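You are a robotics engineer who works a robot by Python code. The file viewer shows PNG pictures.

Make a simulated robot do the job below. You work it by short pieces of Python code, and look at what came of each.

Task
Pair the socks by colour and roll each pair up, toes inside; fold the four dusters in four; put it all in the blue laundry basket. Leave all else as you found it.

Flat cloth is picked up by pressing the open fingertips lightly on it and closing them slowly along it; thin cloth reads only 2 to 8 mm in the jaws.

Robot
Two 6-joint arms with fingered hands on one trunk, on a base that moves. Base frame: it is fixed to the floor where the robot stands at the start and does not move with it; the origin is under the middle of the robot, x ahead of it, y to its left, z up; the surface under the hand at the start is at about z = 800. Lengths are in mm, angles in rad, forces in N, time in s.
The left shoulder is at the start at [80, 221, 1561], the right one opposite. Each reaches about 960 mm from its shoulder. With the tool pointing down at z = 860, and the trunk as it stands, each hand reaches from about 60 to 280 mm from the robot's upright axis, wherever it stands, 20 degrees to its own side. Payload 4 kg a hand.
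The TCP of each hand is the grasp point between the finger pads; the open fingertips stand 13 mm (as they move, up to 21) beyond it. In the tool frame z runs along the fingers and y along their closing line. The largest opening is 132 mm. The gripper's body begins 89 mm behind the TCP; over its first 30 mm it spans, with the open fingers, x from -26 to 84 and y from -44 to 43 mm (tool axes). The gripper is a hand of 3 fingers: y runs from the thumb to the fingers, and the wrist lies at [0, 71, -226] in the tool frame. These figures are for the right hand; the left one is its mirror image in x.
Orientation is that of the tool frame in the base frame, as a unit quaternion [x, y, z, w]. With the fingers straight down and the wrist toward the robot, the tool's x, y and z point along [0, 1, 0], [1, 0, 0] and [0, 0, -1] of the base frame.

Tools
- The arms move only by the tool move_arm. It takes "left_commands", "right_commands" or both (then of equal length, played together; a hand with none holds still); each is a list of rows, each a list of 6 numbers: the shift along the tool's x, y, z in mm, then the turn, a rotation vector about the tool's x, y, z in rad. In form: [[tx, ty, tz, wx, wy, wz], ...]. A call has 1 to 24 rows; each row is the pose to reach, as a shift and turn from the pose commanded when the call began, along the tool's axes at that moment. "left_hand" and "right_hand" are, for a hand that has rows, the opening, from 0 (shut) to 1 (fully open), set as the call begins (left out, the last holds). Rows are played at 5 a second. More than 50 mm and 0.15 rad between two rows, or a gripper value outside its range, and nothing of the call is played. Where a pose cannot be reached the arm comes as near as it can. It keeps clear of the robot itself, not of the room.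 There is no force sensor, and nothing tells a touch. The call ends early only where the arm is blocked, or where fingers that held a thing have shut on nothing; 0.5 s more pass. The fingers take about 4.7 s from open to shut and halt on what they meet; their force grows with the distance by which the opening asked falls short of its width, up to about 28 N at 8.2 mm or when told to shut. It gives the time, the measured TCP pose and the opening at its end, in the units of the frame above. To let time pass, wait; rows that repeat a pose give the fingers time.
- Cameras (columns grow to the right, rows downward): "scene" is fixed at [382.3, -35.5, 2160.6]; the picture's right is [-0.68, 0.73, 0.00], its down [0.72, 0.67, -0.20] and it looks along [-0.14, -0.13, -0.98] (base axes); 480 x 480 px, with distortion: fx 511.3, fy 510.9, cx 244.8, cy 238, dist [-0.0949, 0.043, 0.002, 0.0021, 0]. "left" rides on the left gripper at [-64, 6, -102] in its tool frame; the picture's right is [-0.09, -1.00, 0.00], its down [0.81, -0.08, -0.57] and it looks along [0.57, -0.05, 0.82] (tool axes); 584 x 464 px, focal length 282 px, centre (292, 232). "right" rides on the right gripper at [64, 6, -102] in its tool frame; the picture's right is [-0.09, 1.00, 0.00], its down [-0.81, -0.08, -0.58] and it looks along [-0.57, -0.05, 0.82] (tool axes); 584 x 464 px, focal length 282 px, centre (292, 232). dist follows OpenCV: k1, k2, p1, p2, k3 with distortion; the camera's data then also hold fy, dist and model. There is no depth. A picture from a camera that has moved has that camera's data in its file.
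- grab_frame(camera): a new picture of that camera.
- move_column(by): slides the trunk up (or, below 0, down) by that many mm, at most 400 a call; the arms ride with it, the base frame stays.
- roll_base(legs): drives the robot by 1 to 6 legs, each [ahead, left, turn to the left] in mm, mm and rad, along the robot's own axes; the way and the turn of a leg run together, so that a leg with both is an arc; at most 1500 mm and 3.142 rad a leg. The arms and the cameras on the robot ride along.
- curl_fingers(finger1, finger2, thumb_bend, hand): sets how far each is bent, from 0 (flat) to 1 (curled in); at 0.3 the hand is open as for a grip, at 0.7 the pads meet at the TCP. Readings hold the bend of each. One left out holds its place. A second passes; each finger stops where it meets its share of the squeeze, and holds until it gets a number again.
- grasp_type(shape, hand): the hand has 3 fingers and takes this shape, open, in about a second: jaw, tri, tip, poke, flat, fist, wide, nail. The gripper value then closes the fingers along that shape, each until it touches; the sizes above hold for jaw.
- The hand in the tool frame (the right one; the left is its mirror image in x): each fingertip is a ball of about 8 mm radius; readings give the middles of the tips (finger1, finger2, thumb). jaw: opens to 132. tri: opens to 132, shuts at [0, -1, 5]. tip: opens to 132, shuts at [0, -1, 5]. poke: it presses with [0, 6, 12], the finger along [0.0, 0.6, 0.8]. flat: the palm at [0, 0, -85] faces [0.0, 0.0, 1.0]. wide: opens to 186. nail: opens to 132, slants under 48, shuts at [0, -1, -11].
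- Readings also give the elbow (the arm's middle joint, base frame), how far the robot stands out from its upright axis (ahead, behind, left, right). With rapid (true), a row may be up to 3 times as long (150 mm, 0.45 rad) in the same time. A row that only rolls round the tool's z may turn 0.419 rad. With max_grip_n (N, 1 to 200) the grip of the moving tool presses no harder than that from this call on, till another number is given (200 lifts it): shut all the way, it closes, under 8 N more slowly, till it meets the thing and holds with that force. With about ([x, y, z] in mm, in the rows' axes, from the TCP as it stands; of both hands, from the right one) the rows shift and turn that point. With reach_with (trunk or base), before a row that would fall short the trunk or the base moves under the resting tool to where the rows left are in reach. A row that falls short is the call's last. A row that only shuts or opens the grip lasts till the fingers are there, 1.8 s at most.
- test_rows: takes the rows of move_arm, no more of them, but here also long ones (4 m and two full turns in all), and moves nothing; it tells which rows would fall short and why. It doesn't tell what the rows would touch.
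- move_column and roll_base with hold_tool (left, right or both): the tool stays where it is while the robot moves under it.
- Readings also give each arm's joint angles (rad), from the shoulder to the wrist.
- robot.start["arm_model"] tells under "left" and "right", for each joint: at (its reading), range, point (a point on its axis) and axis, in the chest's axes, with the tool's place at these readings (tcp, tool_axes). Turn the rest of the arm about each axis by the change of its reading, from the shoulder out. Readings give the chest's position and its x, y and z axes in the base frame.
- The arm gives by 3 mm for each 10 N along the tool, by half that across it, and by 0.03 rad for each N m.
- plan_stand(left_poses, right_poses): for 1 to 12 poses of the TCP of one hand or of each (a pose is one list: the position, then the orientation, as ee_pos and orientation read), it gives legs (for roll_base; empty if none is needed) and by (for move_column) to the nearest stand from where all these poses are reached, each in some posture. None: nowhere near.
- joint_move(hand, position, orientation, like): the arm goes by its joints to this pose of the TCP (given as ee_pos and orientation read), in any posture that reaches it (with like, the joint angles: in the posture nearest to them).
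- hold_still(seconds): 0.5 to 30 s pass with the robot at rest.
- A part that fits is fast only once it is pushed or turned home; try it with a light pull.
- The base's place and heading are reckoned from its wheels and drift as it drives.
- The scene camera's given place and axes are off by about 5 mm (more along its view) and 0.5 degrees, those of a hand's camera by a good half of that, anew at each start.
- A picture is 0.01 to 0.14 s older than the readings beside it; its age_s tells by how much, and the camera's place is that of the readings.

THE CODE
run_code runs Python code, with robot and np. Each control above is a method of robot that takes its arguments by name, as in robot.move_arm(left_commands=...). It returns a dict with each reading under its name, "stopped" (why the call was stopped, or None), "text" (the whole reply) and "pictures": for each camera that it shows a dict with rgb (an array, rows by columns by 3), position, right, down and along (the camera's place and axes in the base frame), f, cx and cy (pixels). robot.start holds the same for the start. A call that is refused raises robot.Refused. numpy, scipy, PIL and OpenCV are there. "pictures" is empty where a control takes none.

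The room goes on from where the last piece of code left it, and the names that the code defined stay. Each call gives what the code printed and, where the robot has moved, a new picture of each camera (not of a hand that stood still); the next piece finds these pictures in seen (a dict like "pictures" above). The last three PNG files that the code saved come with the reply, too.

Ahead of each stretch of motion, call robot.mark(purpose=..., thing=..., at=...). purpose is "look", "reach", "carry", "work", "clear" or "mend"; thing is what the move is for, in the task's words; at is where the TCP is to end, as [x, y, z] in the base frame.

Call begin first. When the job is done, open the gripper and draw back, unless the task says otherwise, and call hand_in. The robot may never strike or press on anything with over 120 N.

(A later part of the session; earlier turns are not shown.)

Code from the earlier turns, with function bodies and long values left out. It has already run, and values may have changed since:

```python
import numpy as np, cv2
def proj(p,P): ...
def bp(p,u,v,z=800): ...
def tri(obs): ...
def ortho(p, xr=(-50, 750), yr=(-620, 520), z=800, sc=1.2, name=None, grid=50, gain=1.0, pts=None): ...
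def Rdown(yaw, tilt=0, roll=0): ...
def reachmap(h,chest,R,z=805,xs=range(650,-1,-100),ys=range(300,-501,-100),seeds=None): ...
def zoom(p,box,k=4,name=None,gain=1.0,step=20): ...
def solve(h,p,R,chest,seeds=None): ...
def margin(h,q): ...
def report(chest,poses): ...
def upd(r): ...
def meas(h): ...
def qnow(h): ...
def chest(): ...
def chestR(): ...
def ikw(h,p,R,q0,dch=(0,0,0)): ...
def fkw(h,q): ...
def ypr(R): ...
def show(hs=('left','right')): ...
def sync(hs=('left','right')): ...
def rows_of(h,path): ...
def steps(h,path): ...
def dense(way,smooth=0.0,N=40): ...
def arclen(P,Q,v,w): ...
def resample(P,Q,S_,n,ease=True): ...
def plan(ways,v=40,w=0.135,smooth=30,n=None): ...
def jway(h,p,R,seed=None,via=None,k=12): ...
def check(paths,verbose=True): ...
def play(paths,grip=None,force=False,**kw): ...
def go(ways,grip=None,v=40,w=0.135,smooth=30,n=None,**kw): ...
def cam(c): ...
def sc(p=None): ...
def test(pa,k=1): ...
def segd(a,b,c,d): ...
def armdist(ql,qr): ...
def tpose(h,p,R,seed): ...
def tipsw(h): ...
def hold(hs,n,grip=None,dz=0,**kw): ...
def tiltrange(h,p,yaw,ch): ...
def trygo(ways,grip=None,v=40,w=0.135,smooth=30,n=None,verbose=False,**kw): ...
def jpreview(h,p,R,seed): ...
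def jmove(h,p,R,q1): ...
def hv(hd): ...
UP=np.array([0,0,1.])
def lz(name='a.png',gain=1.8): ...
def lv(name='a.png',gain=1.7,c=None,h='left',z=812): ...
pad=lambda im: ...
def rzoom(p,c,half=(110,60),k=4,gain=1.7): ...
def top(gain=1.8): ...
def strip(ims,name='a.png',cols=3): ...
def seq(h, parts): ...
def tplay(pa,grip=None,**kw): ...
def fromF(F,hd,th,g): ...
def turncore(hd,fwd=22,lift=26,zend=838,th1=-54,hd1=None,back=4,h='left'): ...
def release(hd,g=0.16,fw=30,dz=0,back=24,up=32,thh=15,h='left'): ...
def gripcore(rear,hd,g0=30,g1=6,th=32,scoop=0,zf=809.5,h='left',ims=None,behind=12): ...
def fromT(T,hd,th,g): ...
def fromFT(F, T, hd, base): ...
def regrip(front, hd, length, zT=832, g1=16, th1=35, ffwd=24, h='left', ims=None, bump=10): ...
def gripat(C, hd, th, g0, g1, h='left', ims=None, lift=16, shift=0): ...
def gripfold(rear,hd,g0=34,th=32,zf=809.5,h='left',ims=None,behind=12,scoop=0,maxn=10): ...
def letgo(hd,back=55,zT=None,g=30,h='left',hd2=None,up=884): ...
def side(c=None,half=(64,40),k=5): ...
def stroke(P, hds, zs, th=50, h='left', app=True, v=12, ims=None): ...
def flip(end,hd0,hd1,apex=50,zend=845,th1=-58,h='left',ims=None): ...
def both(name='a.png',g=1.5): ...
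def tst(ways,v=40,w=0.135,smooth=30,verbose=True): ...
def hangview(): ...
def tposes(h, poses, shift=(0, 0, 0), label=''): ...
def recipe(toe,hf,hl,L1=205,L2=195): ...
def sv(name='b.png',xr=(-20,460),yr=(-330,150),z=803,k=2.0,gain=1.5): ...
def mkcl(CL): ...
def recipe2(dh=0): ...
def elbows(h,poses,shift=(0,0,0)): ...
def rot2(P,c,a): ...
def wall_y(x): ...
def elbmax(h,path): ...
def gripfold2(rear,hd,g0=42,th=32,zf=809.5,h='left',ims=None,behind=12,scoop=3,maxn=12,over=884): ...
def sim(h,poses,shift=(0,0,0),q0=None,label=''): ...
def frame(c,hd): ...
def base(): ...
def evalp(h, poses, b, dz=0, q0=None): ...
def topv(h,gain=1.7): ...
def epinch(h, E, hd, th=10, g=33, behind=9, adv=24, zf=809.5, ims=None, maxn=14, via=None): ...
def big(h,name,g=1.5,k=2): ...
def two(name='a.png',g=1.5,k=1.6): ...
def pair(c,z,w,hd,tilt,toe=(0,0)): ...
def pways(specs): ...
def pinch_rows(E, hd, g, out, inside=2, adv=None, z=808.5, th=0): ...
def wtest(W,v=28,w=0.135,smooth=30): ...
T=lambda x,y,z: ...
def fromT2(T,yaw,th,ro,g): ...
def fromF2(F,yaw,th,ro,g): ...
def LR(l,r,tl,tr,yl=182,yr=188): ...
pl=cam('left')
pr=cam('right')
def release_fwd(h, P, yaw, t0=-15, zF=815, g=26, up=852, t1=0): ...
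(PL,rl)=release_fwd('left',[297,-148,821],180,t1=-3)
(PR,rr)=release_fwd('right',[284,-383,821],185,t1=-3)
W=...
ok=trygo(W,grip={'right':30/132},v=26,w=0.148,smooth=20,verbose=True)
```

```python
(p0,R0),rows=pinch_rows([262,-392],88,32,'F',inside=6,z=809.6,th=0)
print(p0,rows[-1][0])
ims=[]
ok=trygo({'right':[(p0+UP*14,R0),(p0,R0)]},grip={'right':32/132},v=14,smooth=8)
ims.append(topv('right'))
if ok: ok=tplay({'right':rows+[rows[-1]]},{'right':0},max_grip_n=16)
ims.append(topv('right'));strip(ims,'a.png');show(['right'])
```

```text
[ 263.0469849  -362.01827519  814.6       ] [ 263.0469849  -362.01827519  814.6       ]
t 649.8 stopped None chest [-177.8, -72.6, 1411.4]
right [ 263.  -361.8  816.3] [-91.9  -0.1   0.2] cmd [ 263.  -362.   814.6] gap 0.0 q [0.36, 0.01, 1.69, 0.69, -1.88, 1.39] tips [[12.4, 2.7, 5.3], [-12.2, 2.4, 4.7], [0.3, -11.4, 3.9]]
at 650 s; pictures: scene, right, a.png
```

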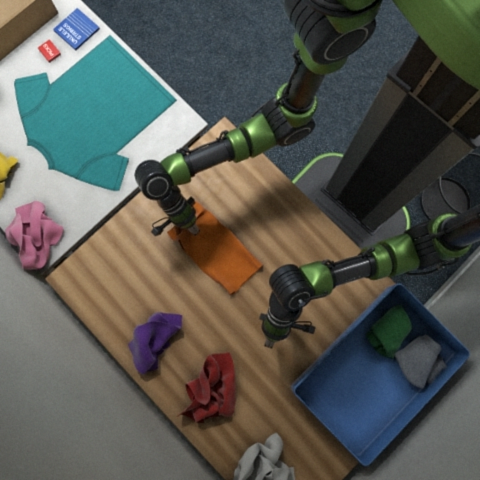

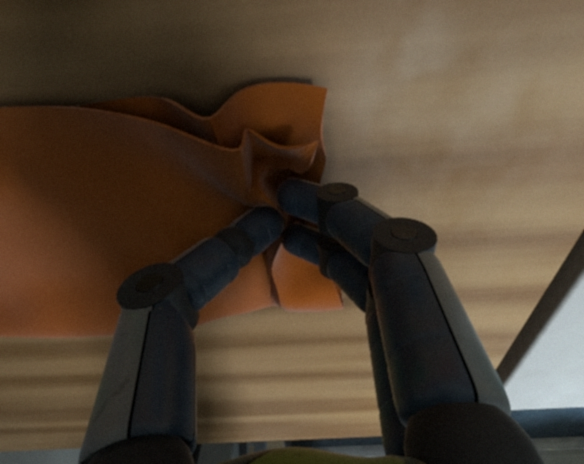

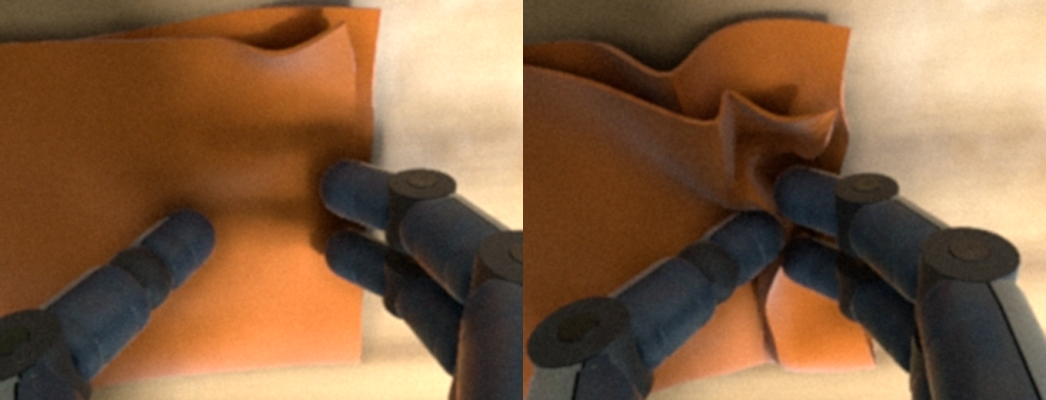

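```python
robot.mark(purpose='work',thing='orange duster: second fold',at=[262,-345,856])
ok=trygo({'right':[(np.array([263,-358,835.]),Rdown(268,0)),(np.array([263,-346,856.]),Rdown(268,-4))]},v=12,smooth=10)
show(['right']);big('right','a.png');ortho(sc(),xr=(130,380),yr=(-440,-90),z=805,sc=2.5,name='c.png',gain=1.5,grid=20);None
```

```text
t 651.5 stopped None chest [-177.5, -72.7, 1411.4]
right [ 262.1 -345.6  856. ] [-91.9  -4.1  -0. ] cmd [ 263. -346.  856.] gap 0.0 q [0.28, -0.01, 1.84, 0.65, -1.93, 1.52] tips [[12.4, 2.7, 5.3], [-11.6, 2.9, 5.4], [-0.5, -11.1, 3.2]]
at 651 s; pictures: scene, right, a.png, c.png
```

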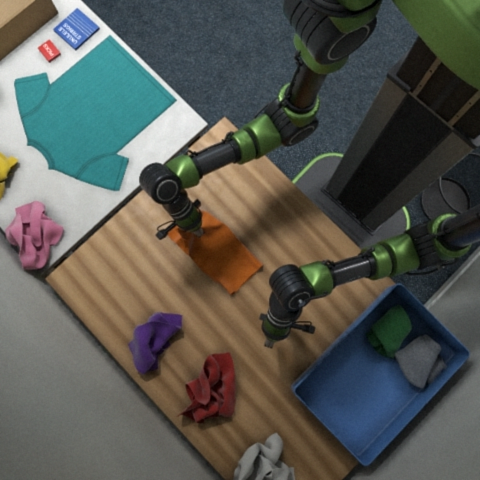

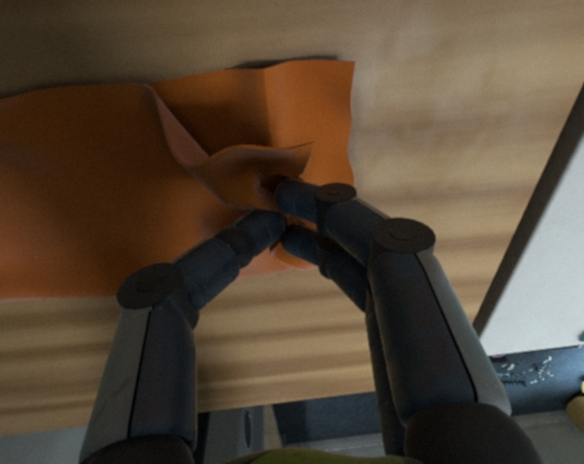

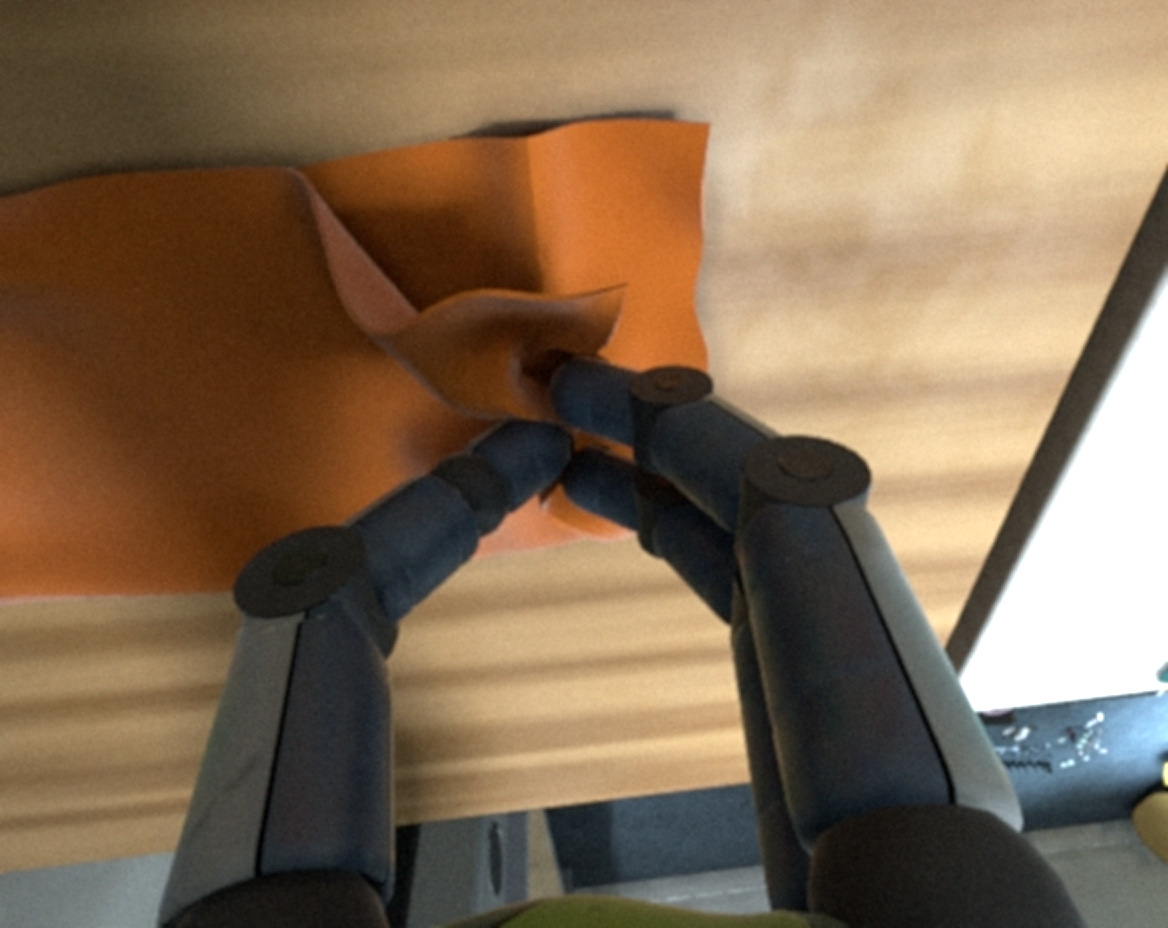

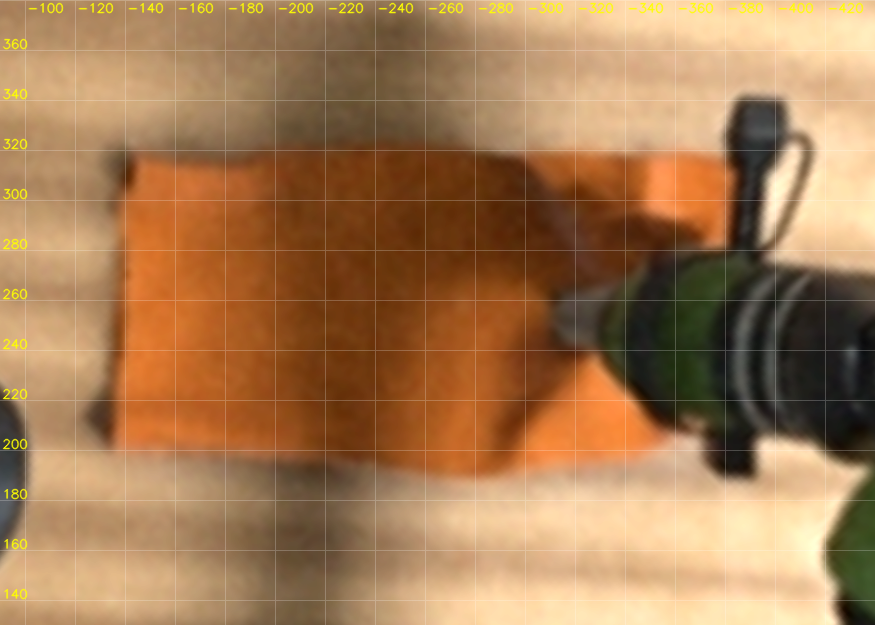

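```python
robot.mark(purpose='mend',thing='orange duster: take both layers',at=[264,-362,822])
T0=np.array([265,-340,812.0])
p0,R0=fromT2(T0,268,-8,0,0)
rows=[fromT2(T0,268,-8-2*(i+1)/6,0,3+31*(i+1)/6) for i in range(6)]
ok=trygo({'right':[(np.array([265,-354,836.]),Rdown(268,-5)),(p0,R0)]},v=12,smooth=10)
ims=[topv('right')]
if ok: ok=tplay({'right':rows},{'right':34/132})
show(['right']);lv('a.png',h='right',z=806);strip(ims,'b.png')
```

```text
t 655.0 stopped None chest [-177.5, -72.5, 1411.4]
right [ 263.9 -364.   821.1] [-92.  -10.   -0.1] cmd [ 264.1 -364.9  820.5] gap 34.8 q [0.27, -0.01, 1.76, 0.53, -1.84, 1.45] tips [[11.8, 24.8, 4.4], [-12.0, 24.6, 4.9], [0.7, -28.0, 4.9]]
at 655 s; pictures: scene, right, a.png, b.png
```

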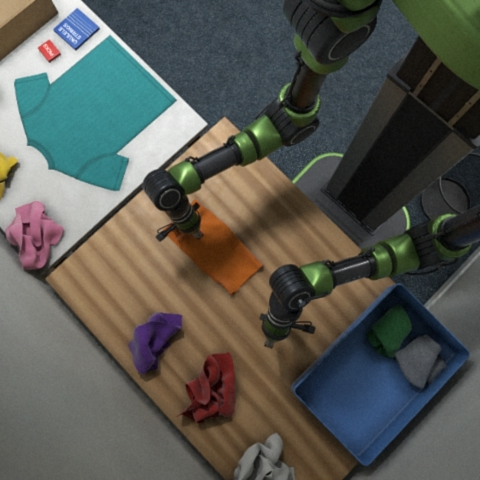

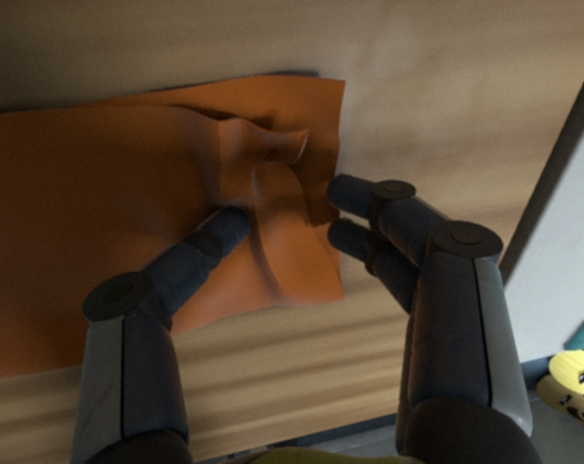

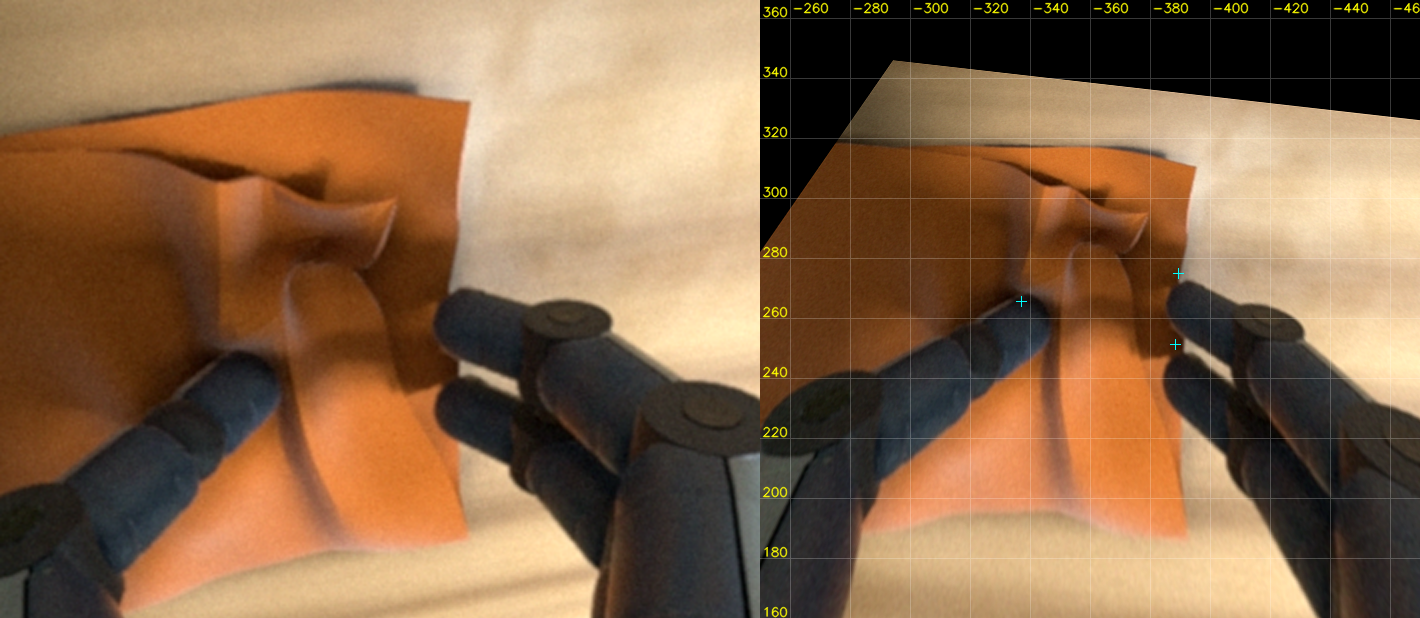

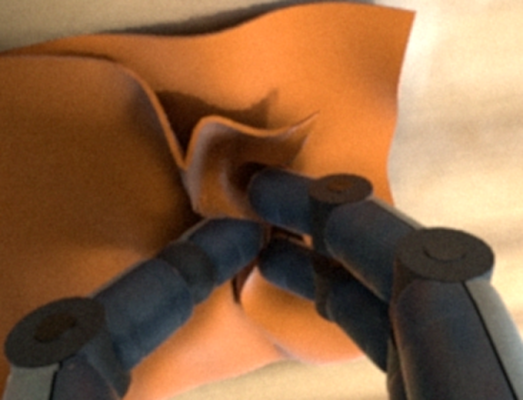

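```python
robot.mark(purpose='mend',thing='orange duster: take both layers',at=[262,-350,815])
F0=np.array([261,-385,808.4]);H=hv(88);g=29
p0,R0=fromF2(F0,268,2,0,g)
n=5;rows=[fromF2(F0+24*H*(i+1)/n,268,2,0,g+(3-g)*(i+1)/n) for i in range(n)]
ok=trygo({'right':[(p0,R0)]},grip={'right':g/132},v=8,w=0.1,smooth=8)
ims=[topv('right')]
if ok: ok=tplay({'right':rows+[rows[-1]]},{'right':0},max_grip_n=12)
ims.append(topv('right'));show(['right'])
if ok:
    robot.mark(purpose='work',thing='orange duster: second fold',at=[262,-338,850])
    ok=trygo({'right':[(np.array([262,-349,832.]),Rdown(268,0)),(np.array([262,-338,852.]),Rdown(268,-4))]},v=12,smooth=10)
ims.append(topv('right'));strip(ims,'a.png');show(['right'])
```

```text
t 658.2 stopped None chest [-177.9, -72.6, 1411.4]
right [ 262.5 -351.8  816.4] [-91.9   1.8   0.1] cmd [ 262.2 -351.7  813.7] gap 0.0 q [0.36, 0.0, 1.69, 0.72, -1.88, 1.4] tips [[12.5, 8.3, 5.7], [-11.7, 3.9, 5.9], [0.0, -10.8, 5.7]]
t 659.8 stopped None chest [-177.5, -72.7, 1411.4]
right [ 261.6 -337.8  852.3] [-91.9  -4.1  -0. ] cmd [ 262. -338.  852.] gap 0.0 q [0.26, -0.02, 1.84, 0.65, -1.91, 1.53] tips [[11.8, 6.4, 4.7], [-11.6, 4.9, 4.9], [0.0, -8.3, 4.0]]
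at 660 s; pictures: scene, right, a.png
```

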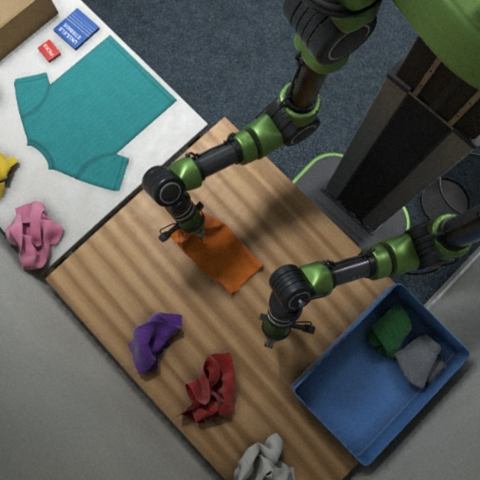

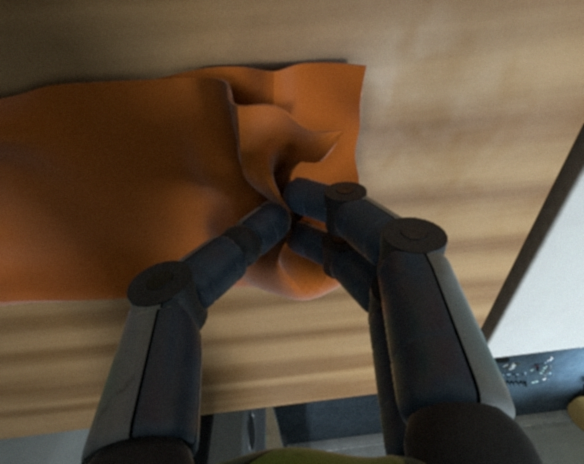

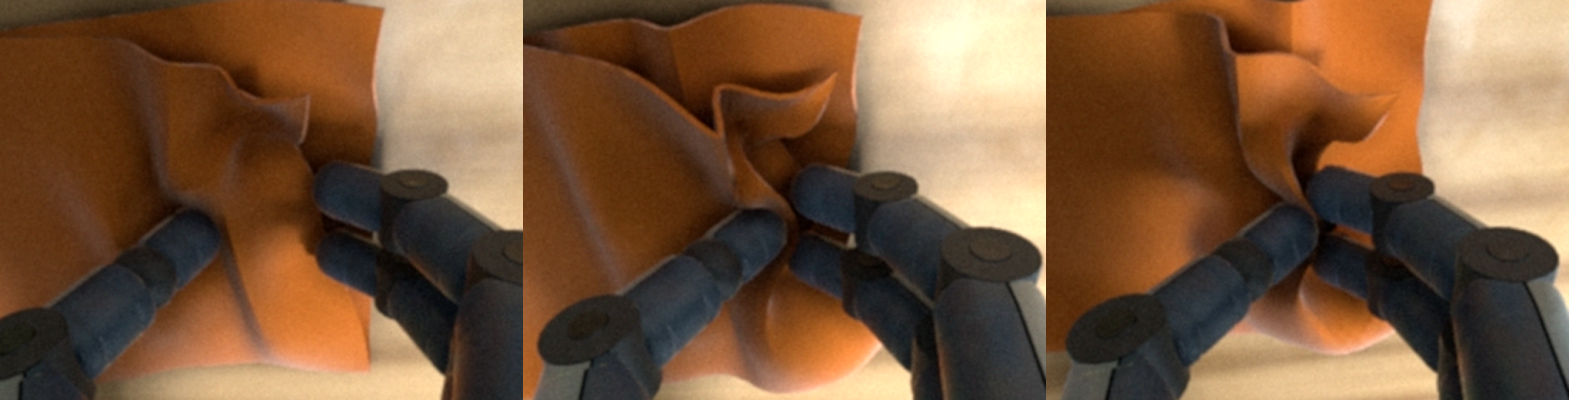

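```python
robot.mark(purpose='mend',thing='orange duster: smooth the upper layer',at=[290,-420,835])
T0=np.array([268,-343,814.5]);D=np.array([0.38,-0.925,0])
p0,R0=fromT2(T0,272,-6,0,0)
sw=[(0,814.5,3,0),(2,814.5,9,1),(7,814.5,14,2),(15,814.3,20,3),(25,814,25,4),(36,814,30,5),(47,814,30,5),(56,816,30,5),(61,826,30,5),(62,842,30,5)]
rows=[fromT2(np.r_[(T0+D*d)[:2],z],272+2*k,-6-0.4*k,0.8*k,gg) for d,z,gg,k in sw]
pa=seq('right',[('way',[(np.array([266,-349,835.]),Rdown(270,-5)),(p0,R0)],dict(v=12,smooth=10)),('rows',rows)])
ok=tplay({'right':pa[:-len(rows)]}) and tplay({'right':rows},{'right':30/132})
show(['right']);big('right','a.png');ortho(sc(),xr=(130,380),yr=(-440,-90),z=805,sc=2.5,name='c.png',gain=1.5,grid=20);None
```

```text
right n 10 err 9.0@9 margin 0.00 dq 0.07 step 16 0.040 zmin 820 wrist xmax 289 ymax -400 zmin 1051 qend [0.41, 0.13, 1.66, 0.54, -2.01, 1.1]
NOT PLAYED: ['right hand would fall short: row 10 (row 10: joint 5 at its end (1 is at the shoulder); short by 8.0 mm and 0.0 rad; the last pose is in reach with the trunk moved by 50.0 mm; with reach_with the robot looks for a place from which the rows are in reach)']
t 661.3 stopped None chest [-177.5, -72.6, 1411.4]
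right [ 268.2 -350.8  820.1] [-88.1  -6.2   0.1] cmd [ 268.3 -351.5  819.4] gap 0.0 q [0.27, 0.0, 1.73, 0.59, -1.87, 1.4] tips [[11.8, 6.4, 4.7], [-11.6, 4.9, 4.9], [0.0, -8.3, 4.0]]
at 661 s; pictures: scene, right, a.png, c.png
```

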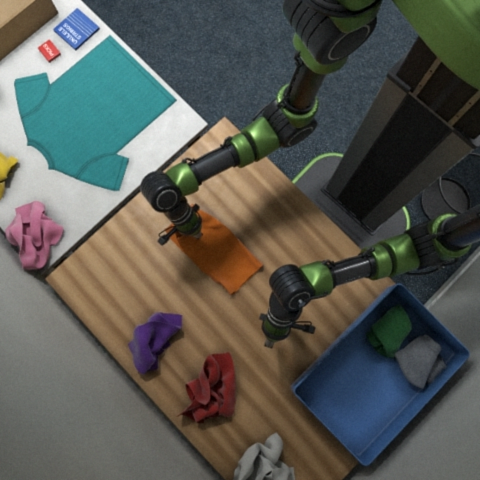

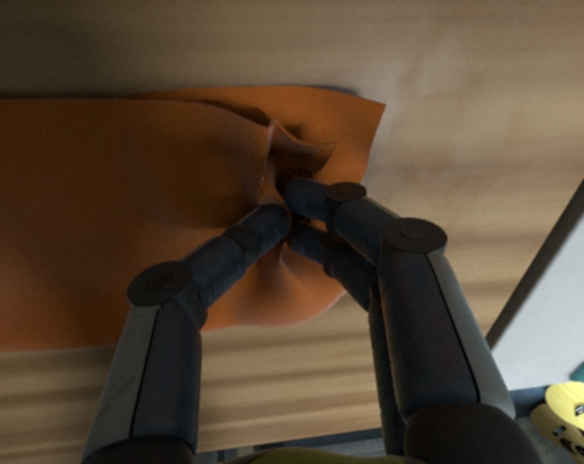

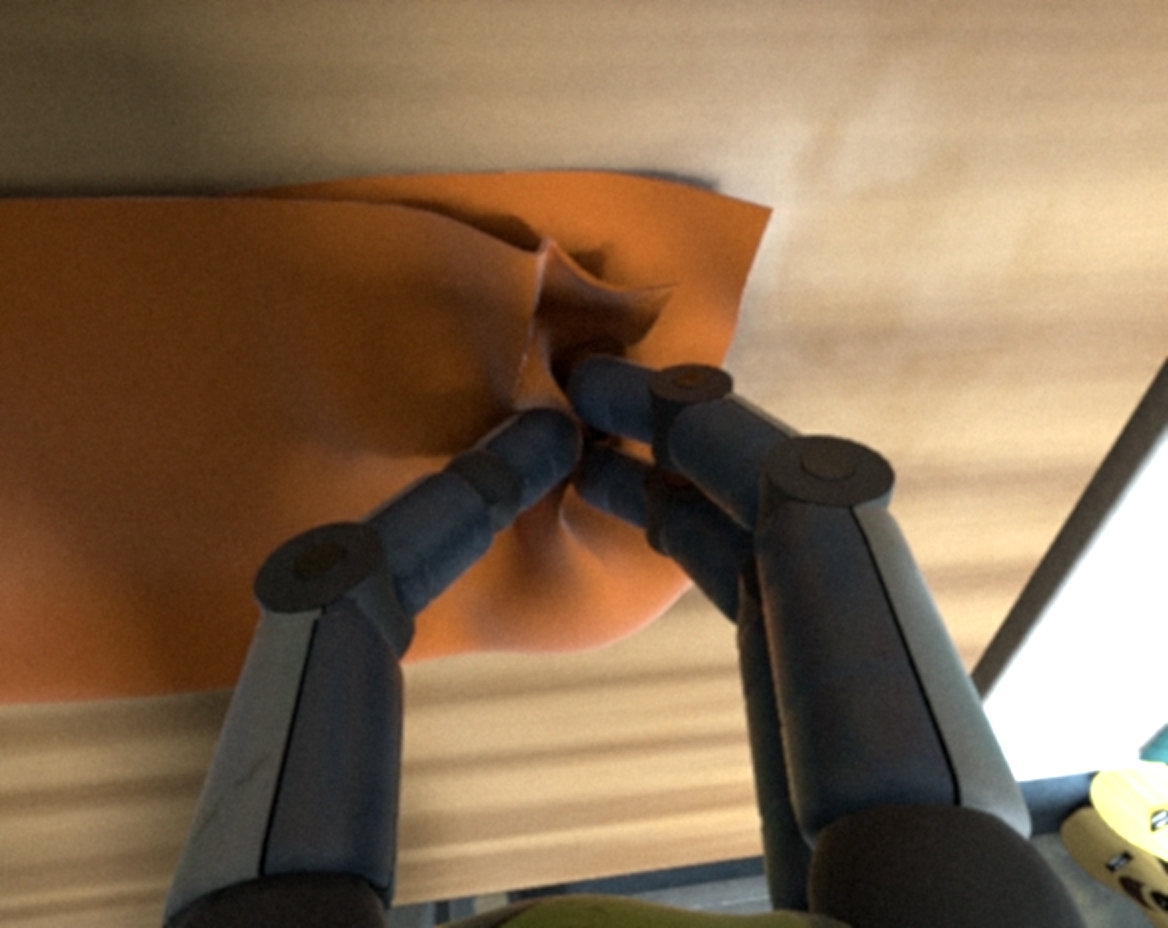

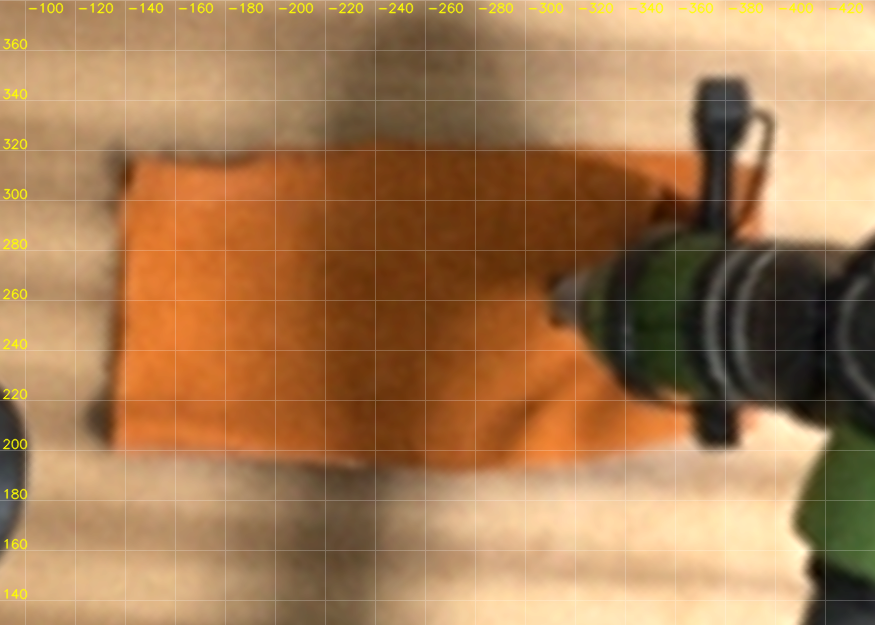

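```python
rows=[fromT2(np.r_[(T0+D*d)[:2],z],272-0.5*k,-6-1.0*k,1.2*k,gg) for d,z,gg,k in sw]
ok=tplay({'right':rows},{'right':30/132})
show(['right']);big('right','a.png');ortho(sc(),xr=(130,380),yr=(-440,-90),z=805,sc=2.5,name='c.png',gain=1.5,grid=20);None
```

```text
t 664.0 stopped None chest [-177.3, -72.9, 1411.4]
right [ 290.8 -422.7  850.6] [-90.5 -10.8   6.1] cmd [ 290.9 -423.1  850.5] gap 30.8 q [0.4, 0.05, 1.77, 0.53, -1.9, 1.28] tips [[12.6, 22.9, 4.8], [-12.1, 22.9, 4.3], [0.5, -23.5, 4.1]]
at 664 s; pictures: scene, right, a.png, c.png
```

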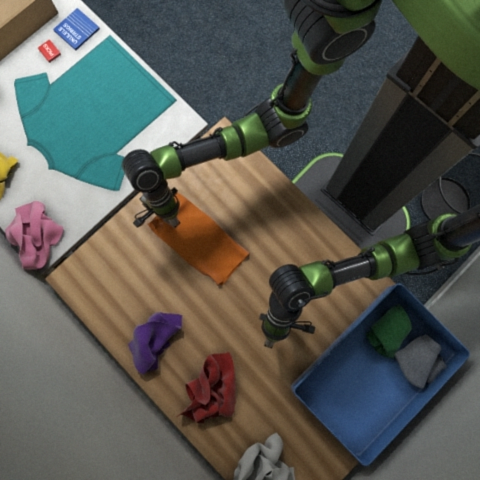

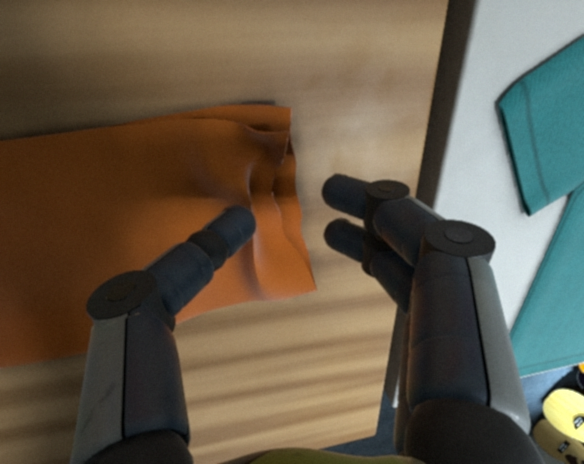

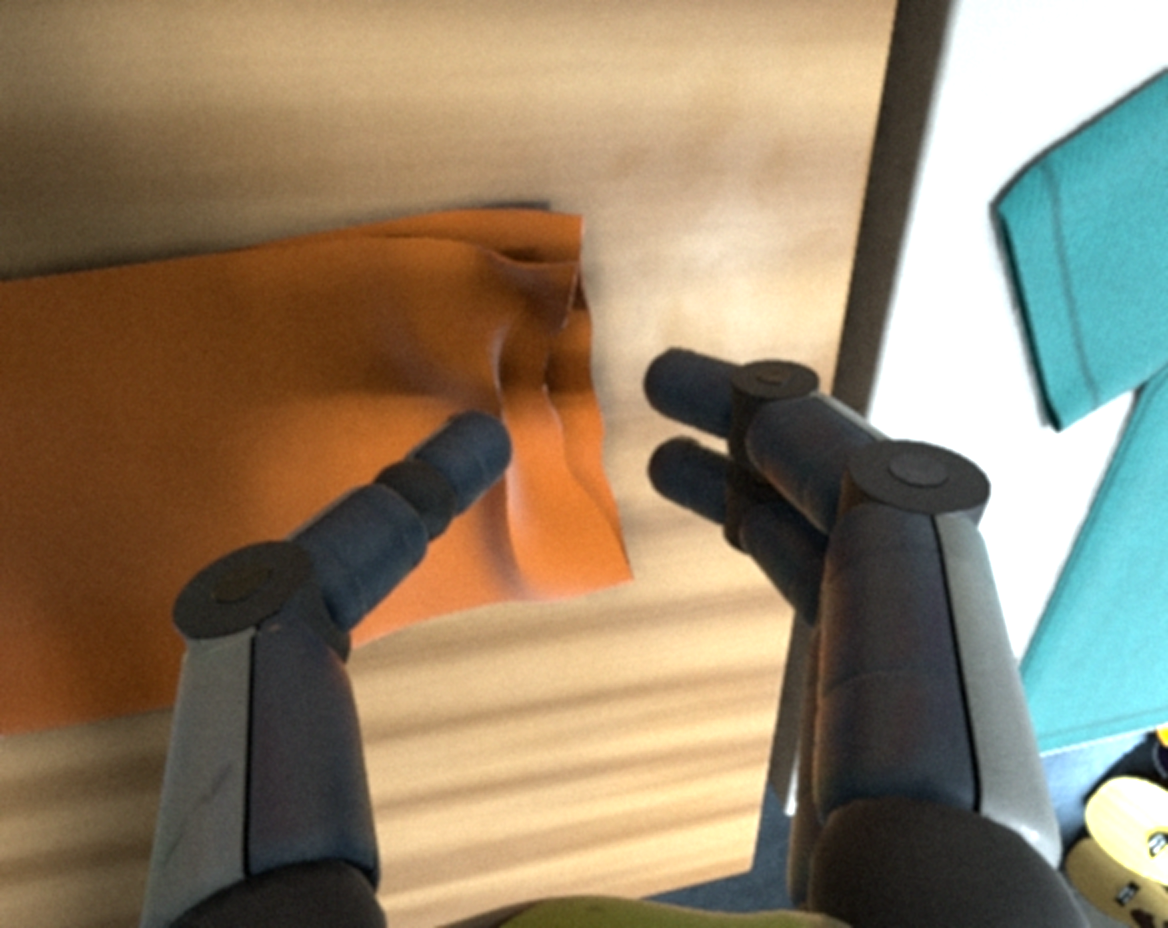

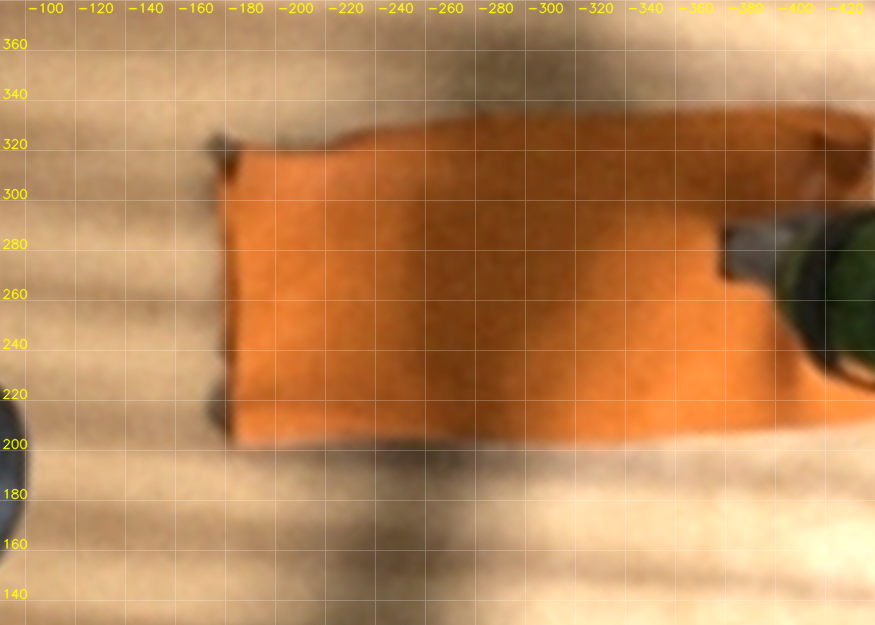

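```python
robot.mark(purpose='reach',thing='orange duster, left short edge',at=[266,-200,844])
ok=trygo({'right':[(np.array([280,-330,858.]),Rdown(270,-6,3)),(np.array([266,-203,844.]),Rdown(270,0))]},v=30,verbose=True)
show(['right']);lv('a.png',h='right',z=805);big('left','b.png',k=1.6)
```

```text
right n 9 err 0.3@0 margin 0.11 dq 0.07 step 28 0.030 zmin 844 wrist xmax 268 ymax -274 zmin 1070 qend [-0.05, -0.03, 1.81, 0.7, -1.7, 1.74]
t 666.4 stopped None chest [-177.5, -72.4, 1411.4]
right [ 265.4 -202.4  843.9] [-90.   -0.2   0.1] cmd [ 266. -203.  844.] gap 30.8 q [-0.06, -0.04, 1.83, 0.7, -1.7, 1.75] tips [[12.6, 22.9, 4.8], [-12.1, 22.9, 4.3], [0.5, -23.5, 4.1]]
at 666 s; pictures: scene, right, a.png, b.png
```

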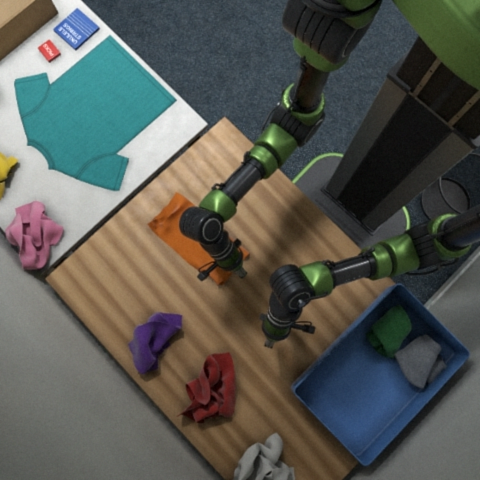

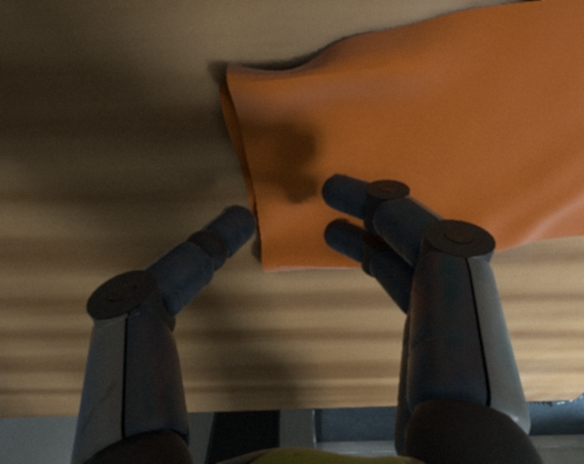

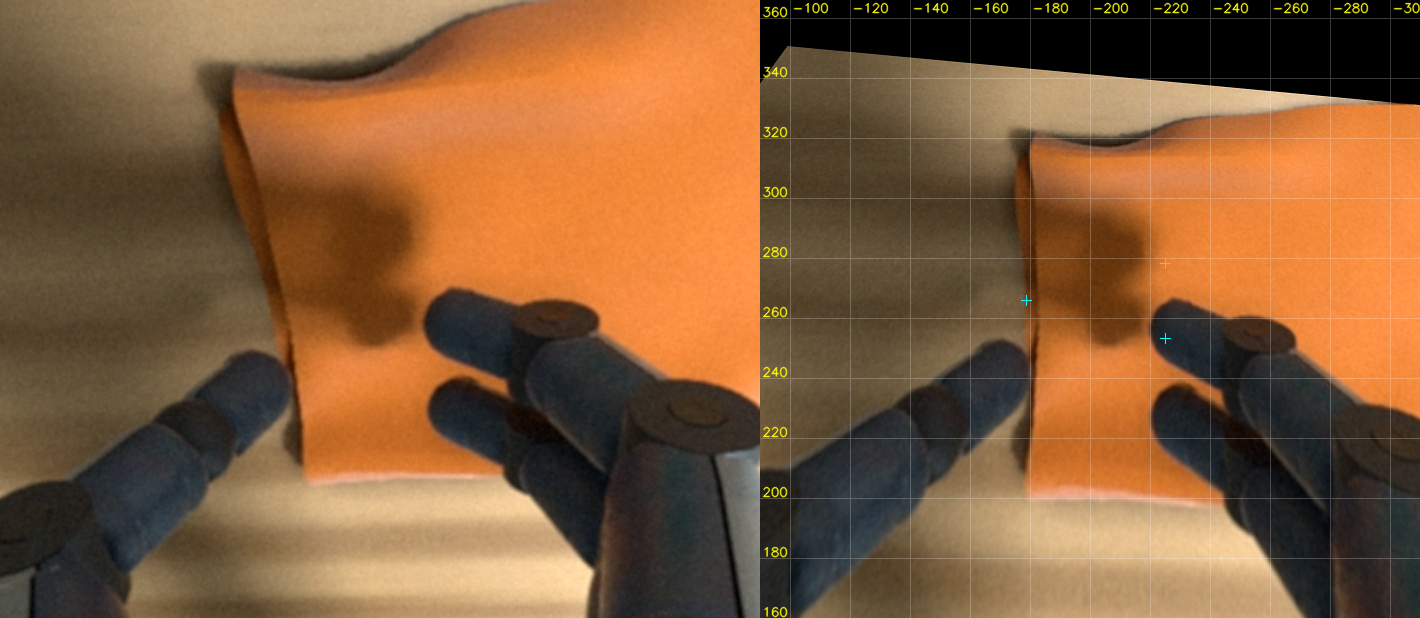

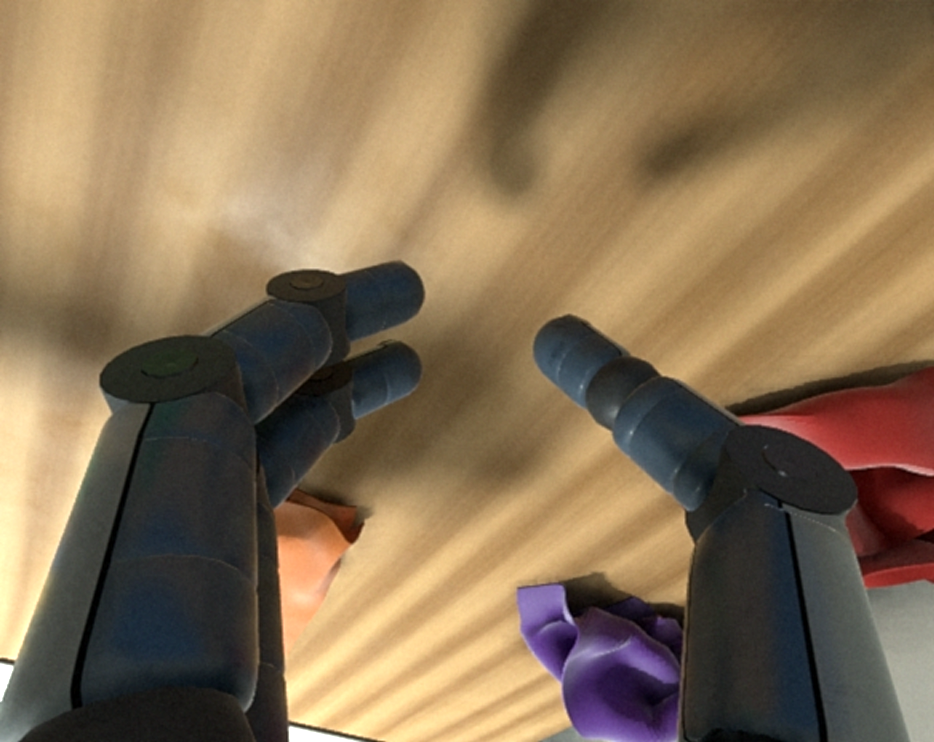

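```python
pl=cam('left');pr=cam('right')
a=zoom(pl,(165,290,245,360),10,gain=2.0,step=10); b=zoom(pr,(205,55,285,215),4.4,gain=2.0,step=20)
for z,c in ((802,(0,255,255)),(808,(0,255,0)),(814,(255,255,255))):
    for u,v in [(228,64),(226,80),(234,110),(243,145),(250,175)]:
        P=bp(pr,u,v,z);q=proj(pl,P);cv2.circle(a,(int((q[0]-165+.5)*10),int((q[1]-290+.5)*10)),3,c,-1)
        if z==808: print(np.round(P))
strip([a,b],'a.png')
```

```text
[ 322. -183.  808.]
[ 316. -180.  808.]
[ 304. -181.  808.]
[ 287. -182.  808.]
[ 271. -183.  808.]
at 666 s; pictures: a.png
```

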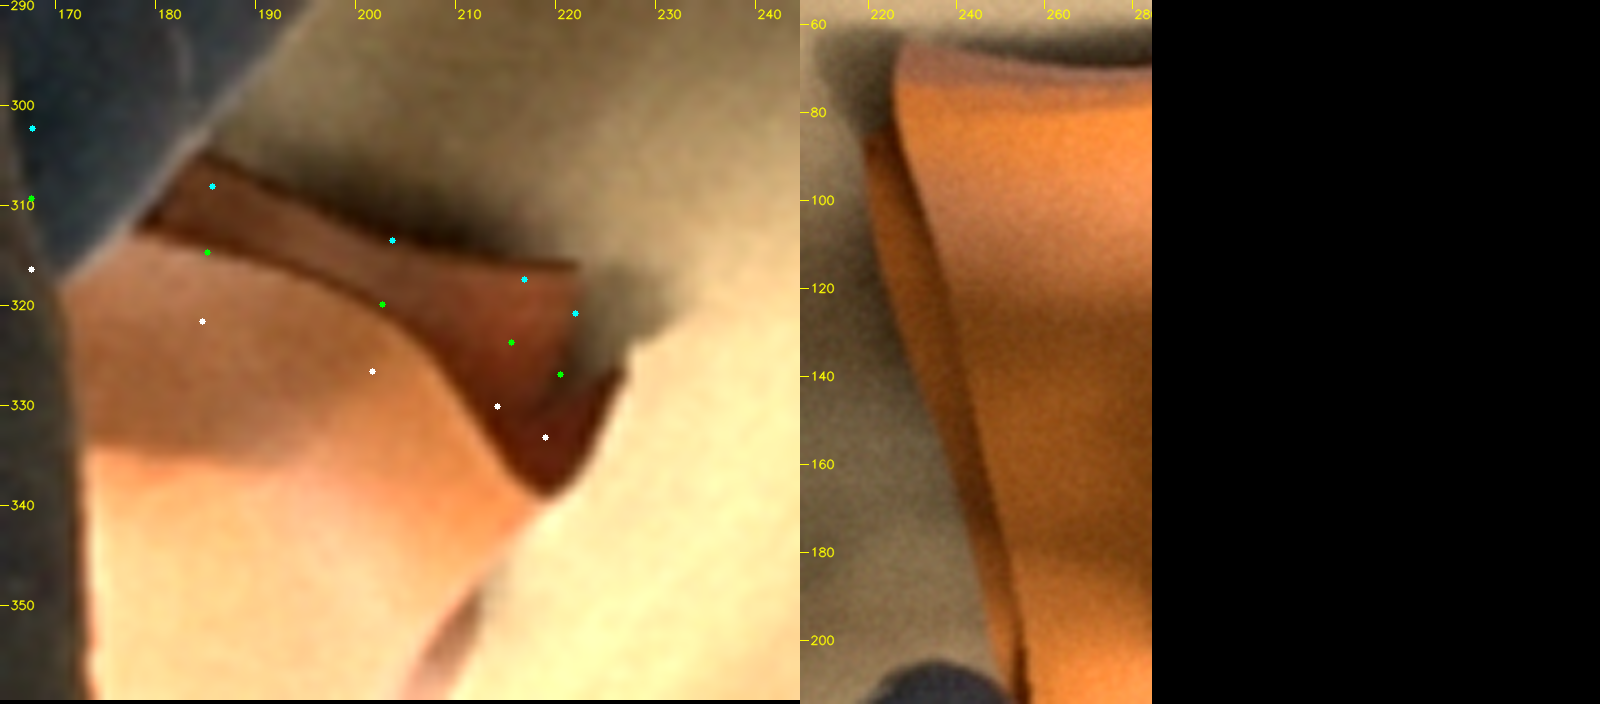

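```python
robot.mark(purpose='reach',thing='orange duster, left corners',at=[297,-210,815])
yaw=260;Y=hv(yaw);g=35
T0=np.array([304,-168.5,808.3]);p0,R0=fromT2(T0,yaw,-1.5,0,g)
print(p0,p0+R0@[12,g/2+8,5],p0+R0@[-12,g/2+8,5])
ok=trygo({'right':[(p0+UP*17,R0),(p0,R0)]},grip={'right':g/132},v=14,smooth=10)
pl=cam('left');ims=[topv('right'),zoom(pl,(150,270,260,380),3.6,gain=1.9,step=0)];strip(ims,'a.png');show(['right']);print(np.round(tipsw('right'),1))
```

```text
[ 299.41808249 -194.48534548  812.99231843] [ 306.78653647 -221.80201216  808.66154399] [ 283.1511504  -217.6344559   808.66154399]
t 667.7 stopped None chest [-177.9, -72.2, 1411.5]
right [ 298.8 -193.7  815.5] [-100.    -1.7    0.1] cmd [ 299.4 -194.5  813. ] gap 34.8 q [-0.1, 0.02, 1.68, 0.64, -1.51, 1.86] tips [[12.1, 24.6, 4.9], [-12.0, 25.0, 5.5], [0.6, -26.5, 4.5]]
[[ 306.4 -220.2  811.4]
 [ 282.6 -216.4  810.7]
 [ 304.  -167.9  810.2]]
at 668 s; pictures: scene, right, a.png
```

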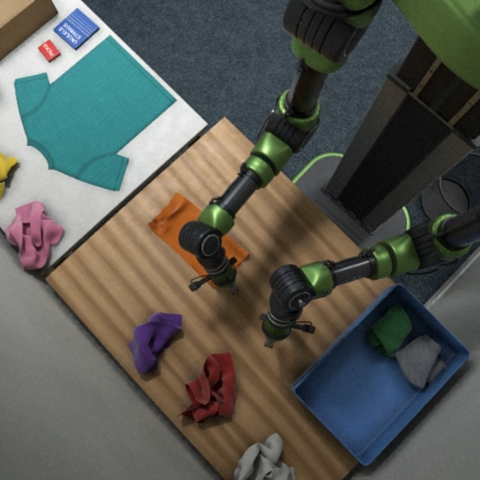

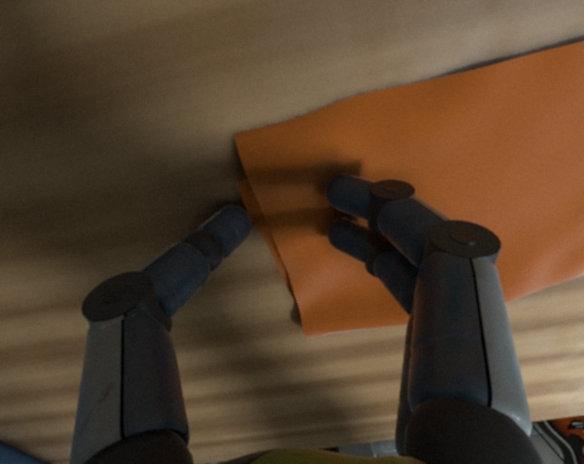

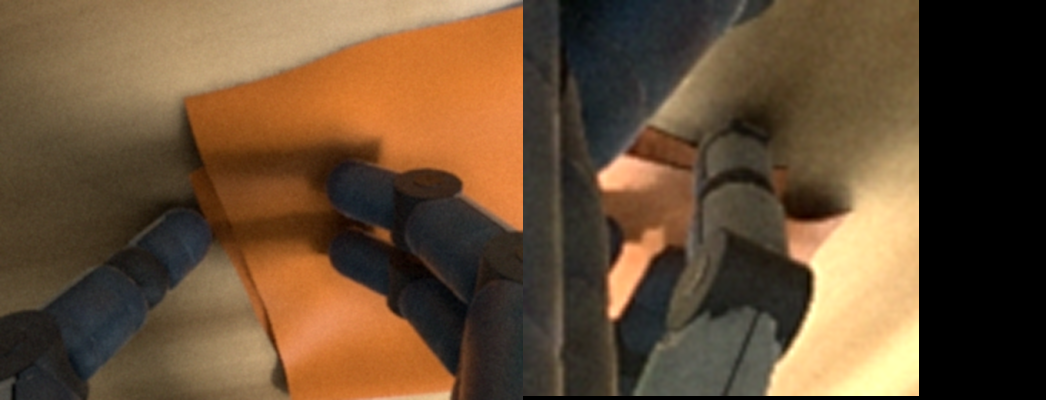

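```python
F0=p0+R0@np.array([0,g/2+8,5.])
n=6;rows=[fromF2(F0+UP*0.6,yaw,-3.2-0.5*i,0,g+(3-g)*(i+1)/n) for i in range(n)]
ok=tplay({'right':rows+[rows[-1]]},{'right':0},max_grip_n=14)
ims=[topv('right')];show(['right'])
if ok:
    robot.mark(purpose='work',thing='orange duster: second fold',at=[298,-226,856])
    ok=trygo({'right':[(np.array([297,-213,834.]),Rdown(260,-6)),(np.array([297,-228,858.]),Rdown(262,-4))]},v=12,smooth=10)
ims.append(topv('right'));ims.append(zoom(cam('left'),(150,270,280,400),3,gain=1.9,step=0));strip(ims,'a.png');show(['right'])
```

```text
t 669.8 stopped None chest [-178.2, -71.7, 1411.4]
right [ 297.1 -207.4  817. ] [-100.1   -5.3    0.5] cmd [ 296.7 -209.9  813.3] gap 0.0 q [-0.1, 0.02, 1.7, 0.58, -1.53, 1.87] tips [[12.3, 4.1, 5.7], [-12.1, 2.8, 5.9], [0.0, -12.5, 5.3]]
t 671.6 stopped None chest [-177.3, -72.3, 1411.4]
right [ 296.5 -227.   858.2] [-97.9  -4.2   0.1] cmd [ 297. -228.  858.] gap 0.0 q [-0.04, 0.03, 1.81, 0.62, -1.68, 1.86] tips [[13.0, 3.3, 4.5], [-12.6, 1.9, 5.5], [0.0, -10.0, 3.9]]
at 672 s; pictures: scene, right, a.png
```

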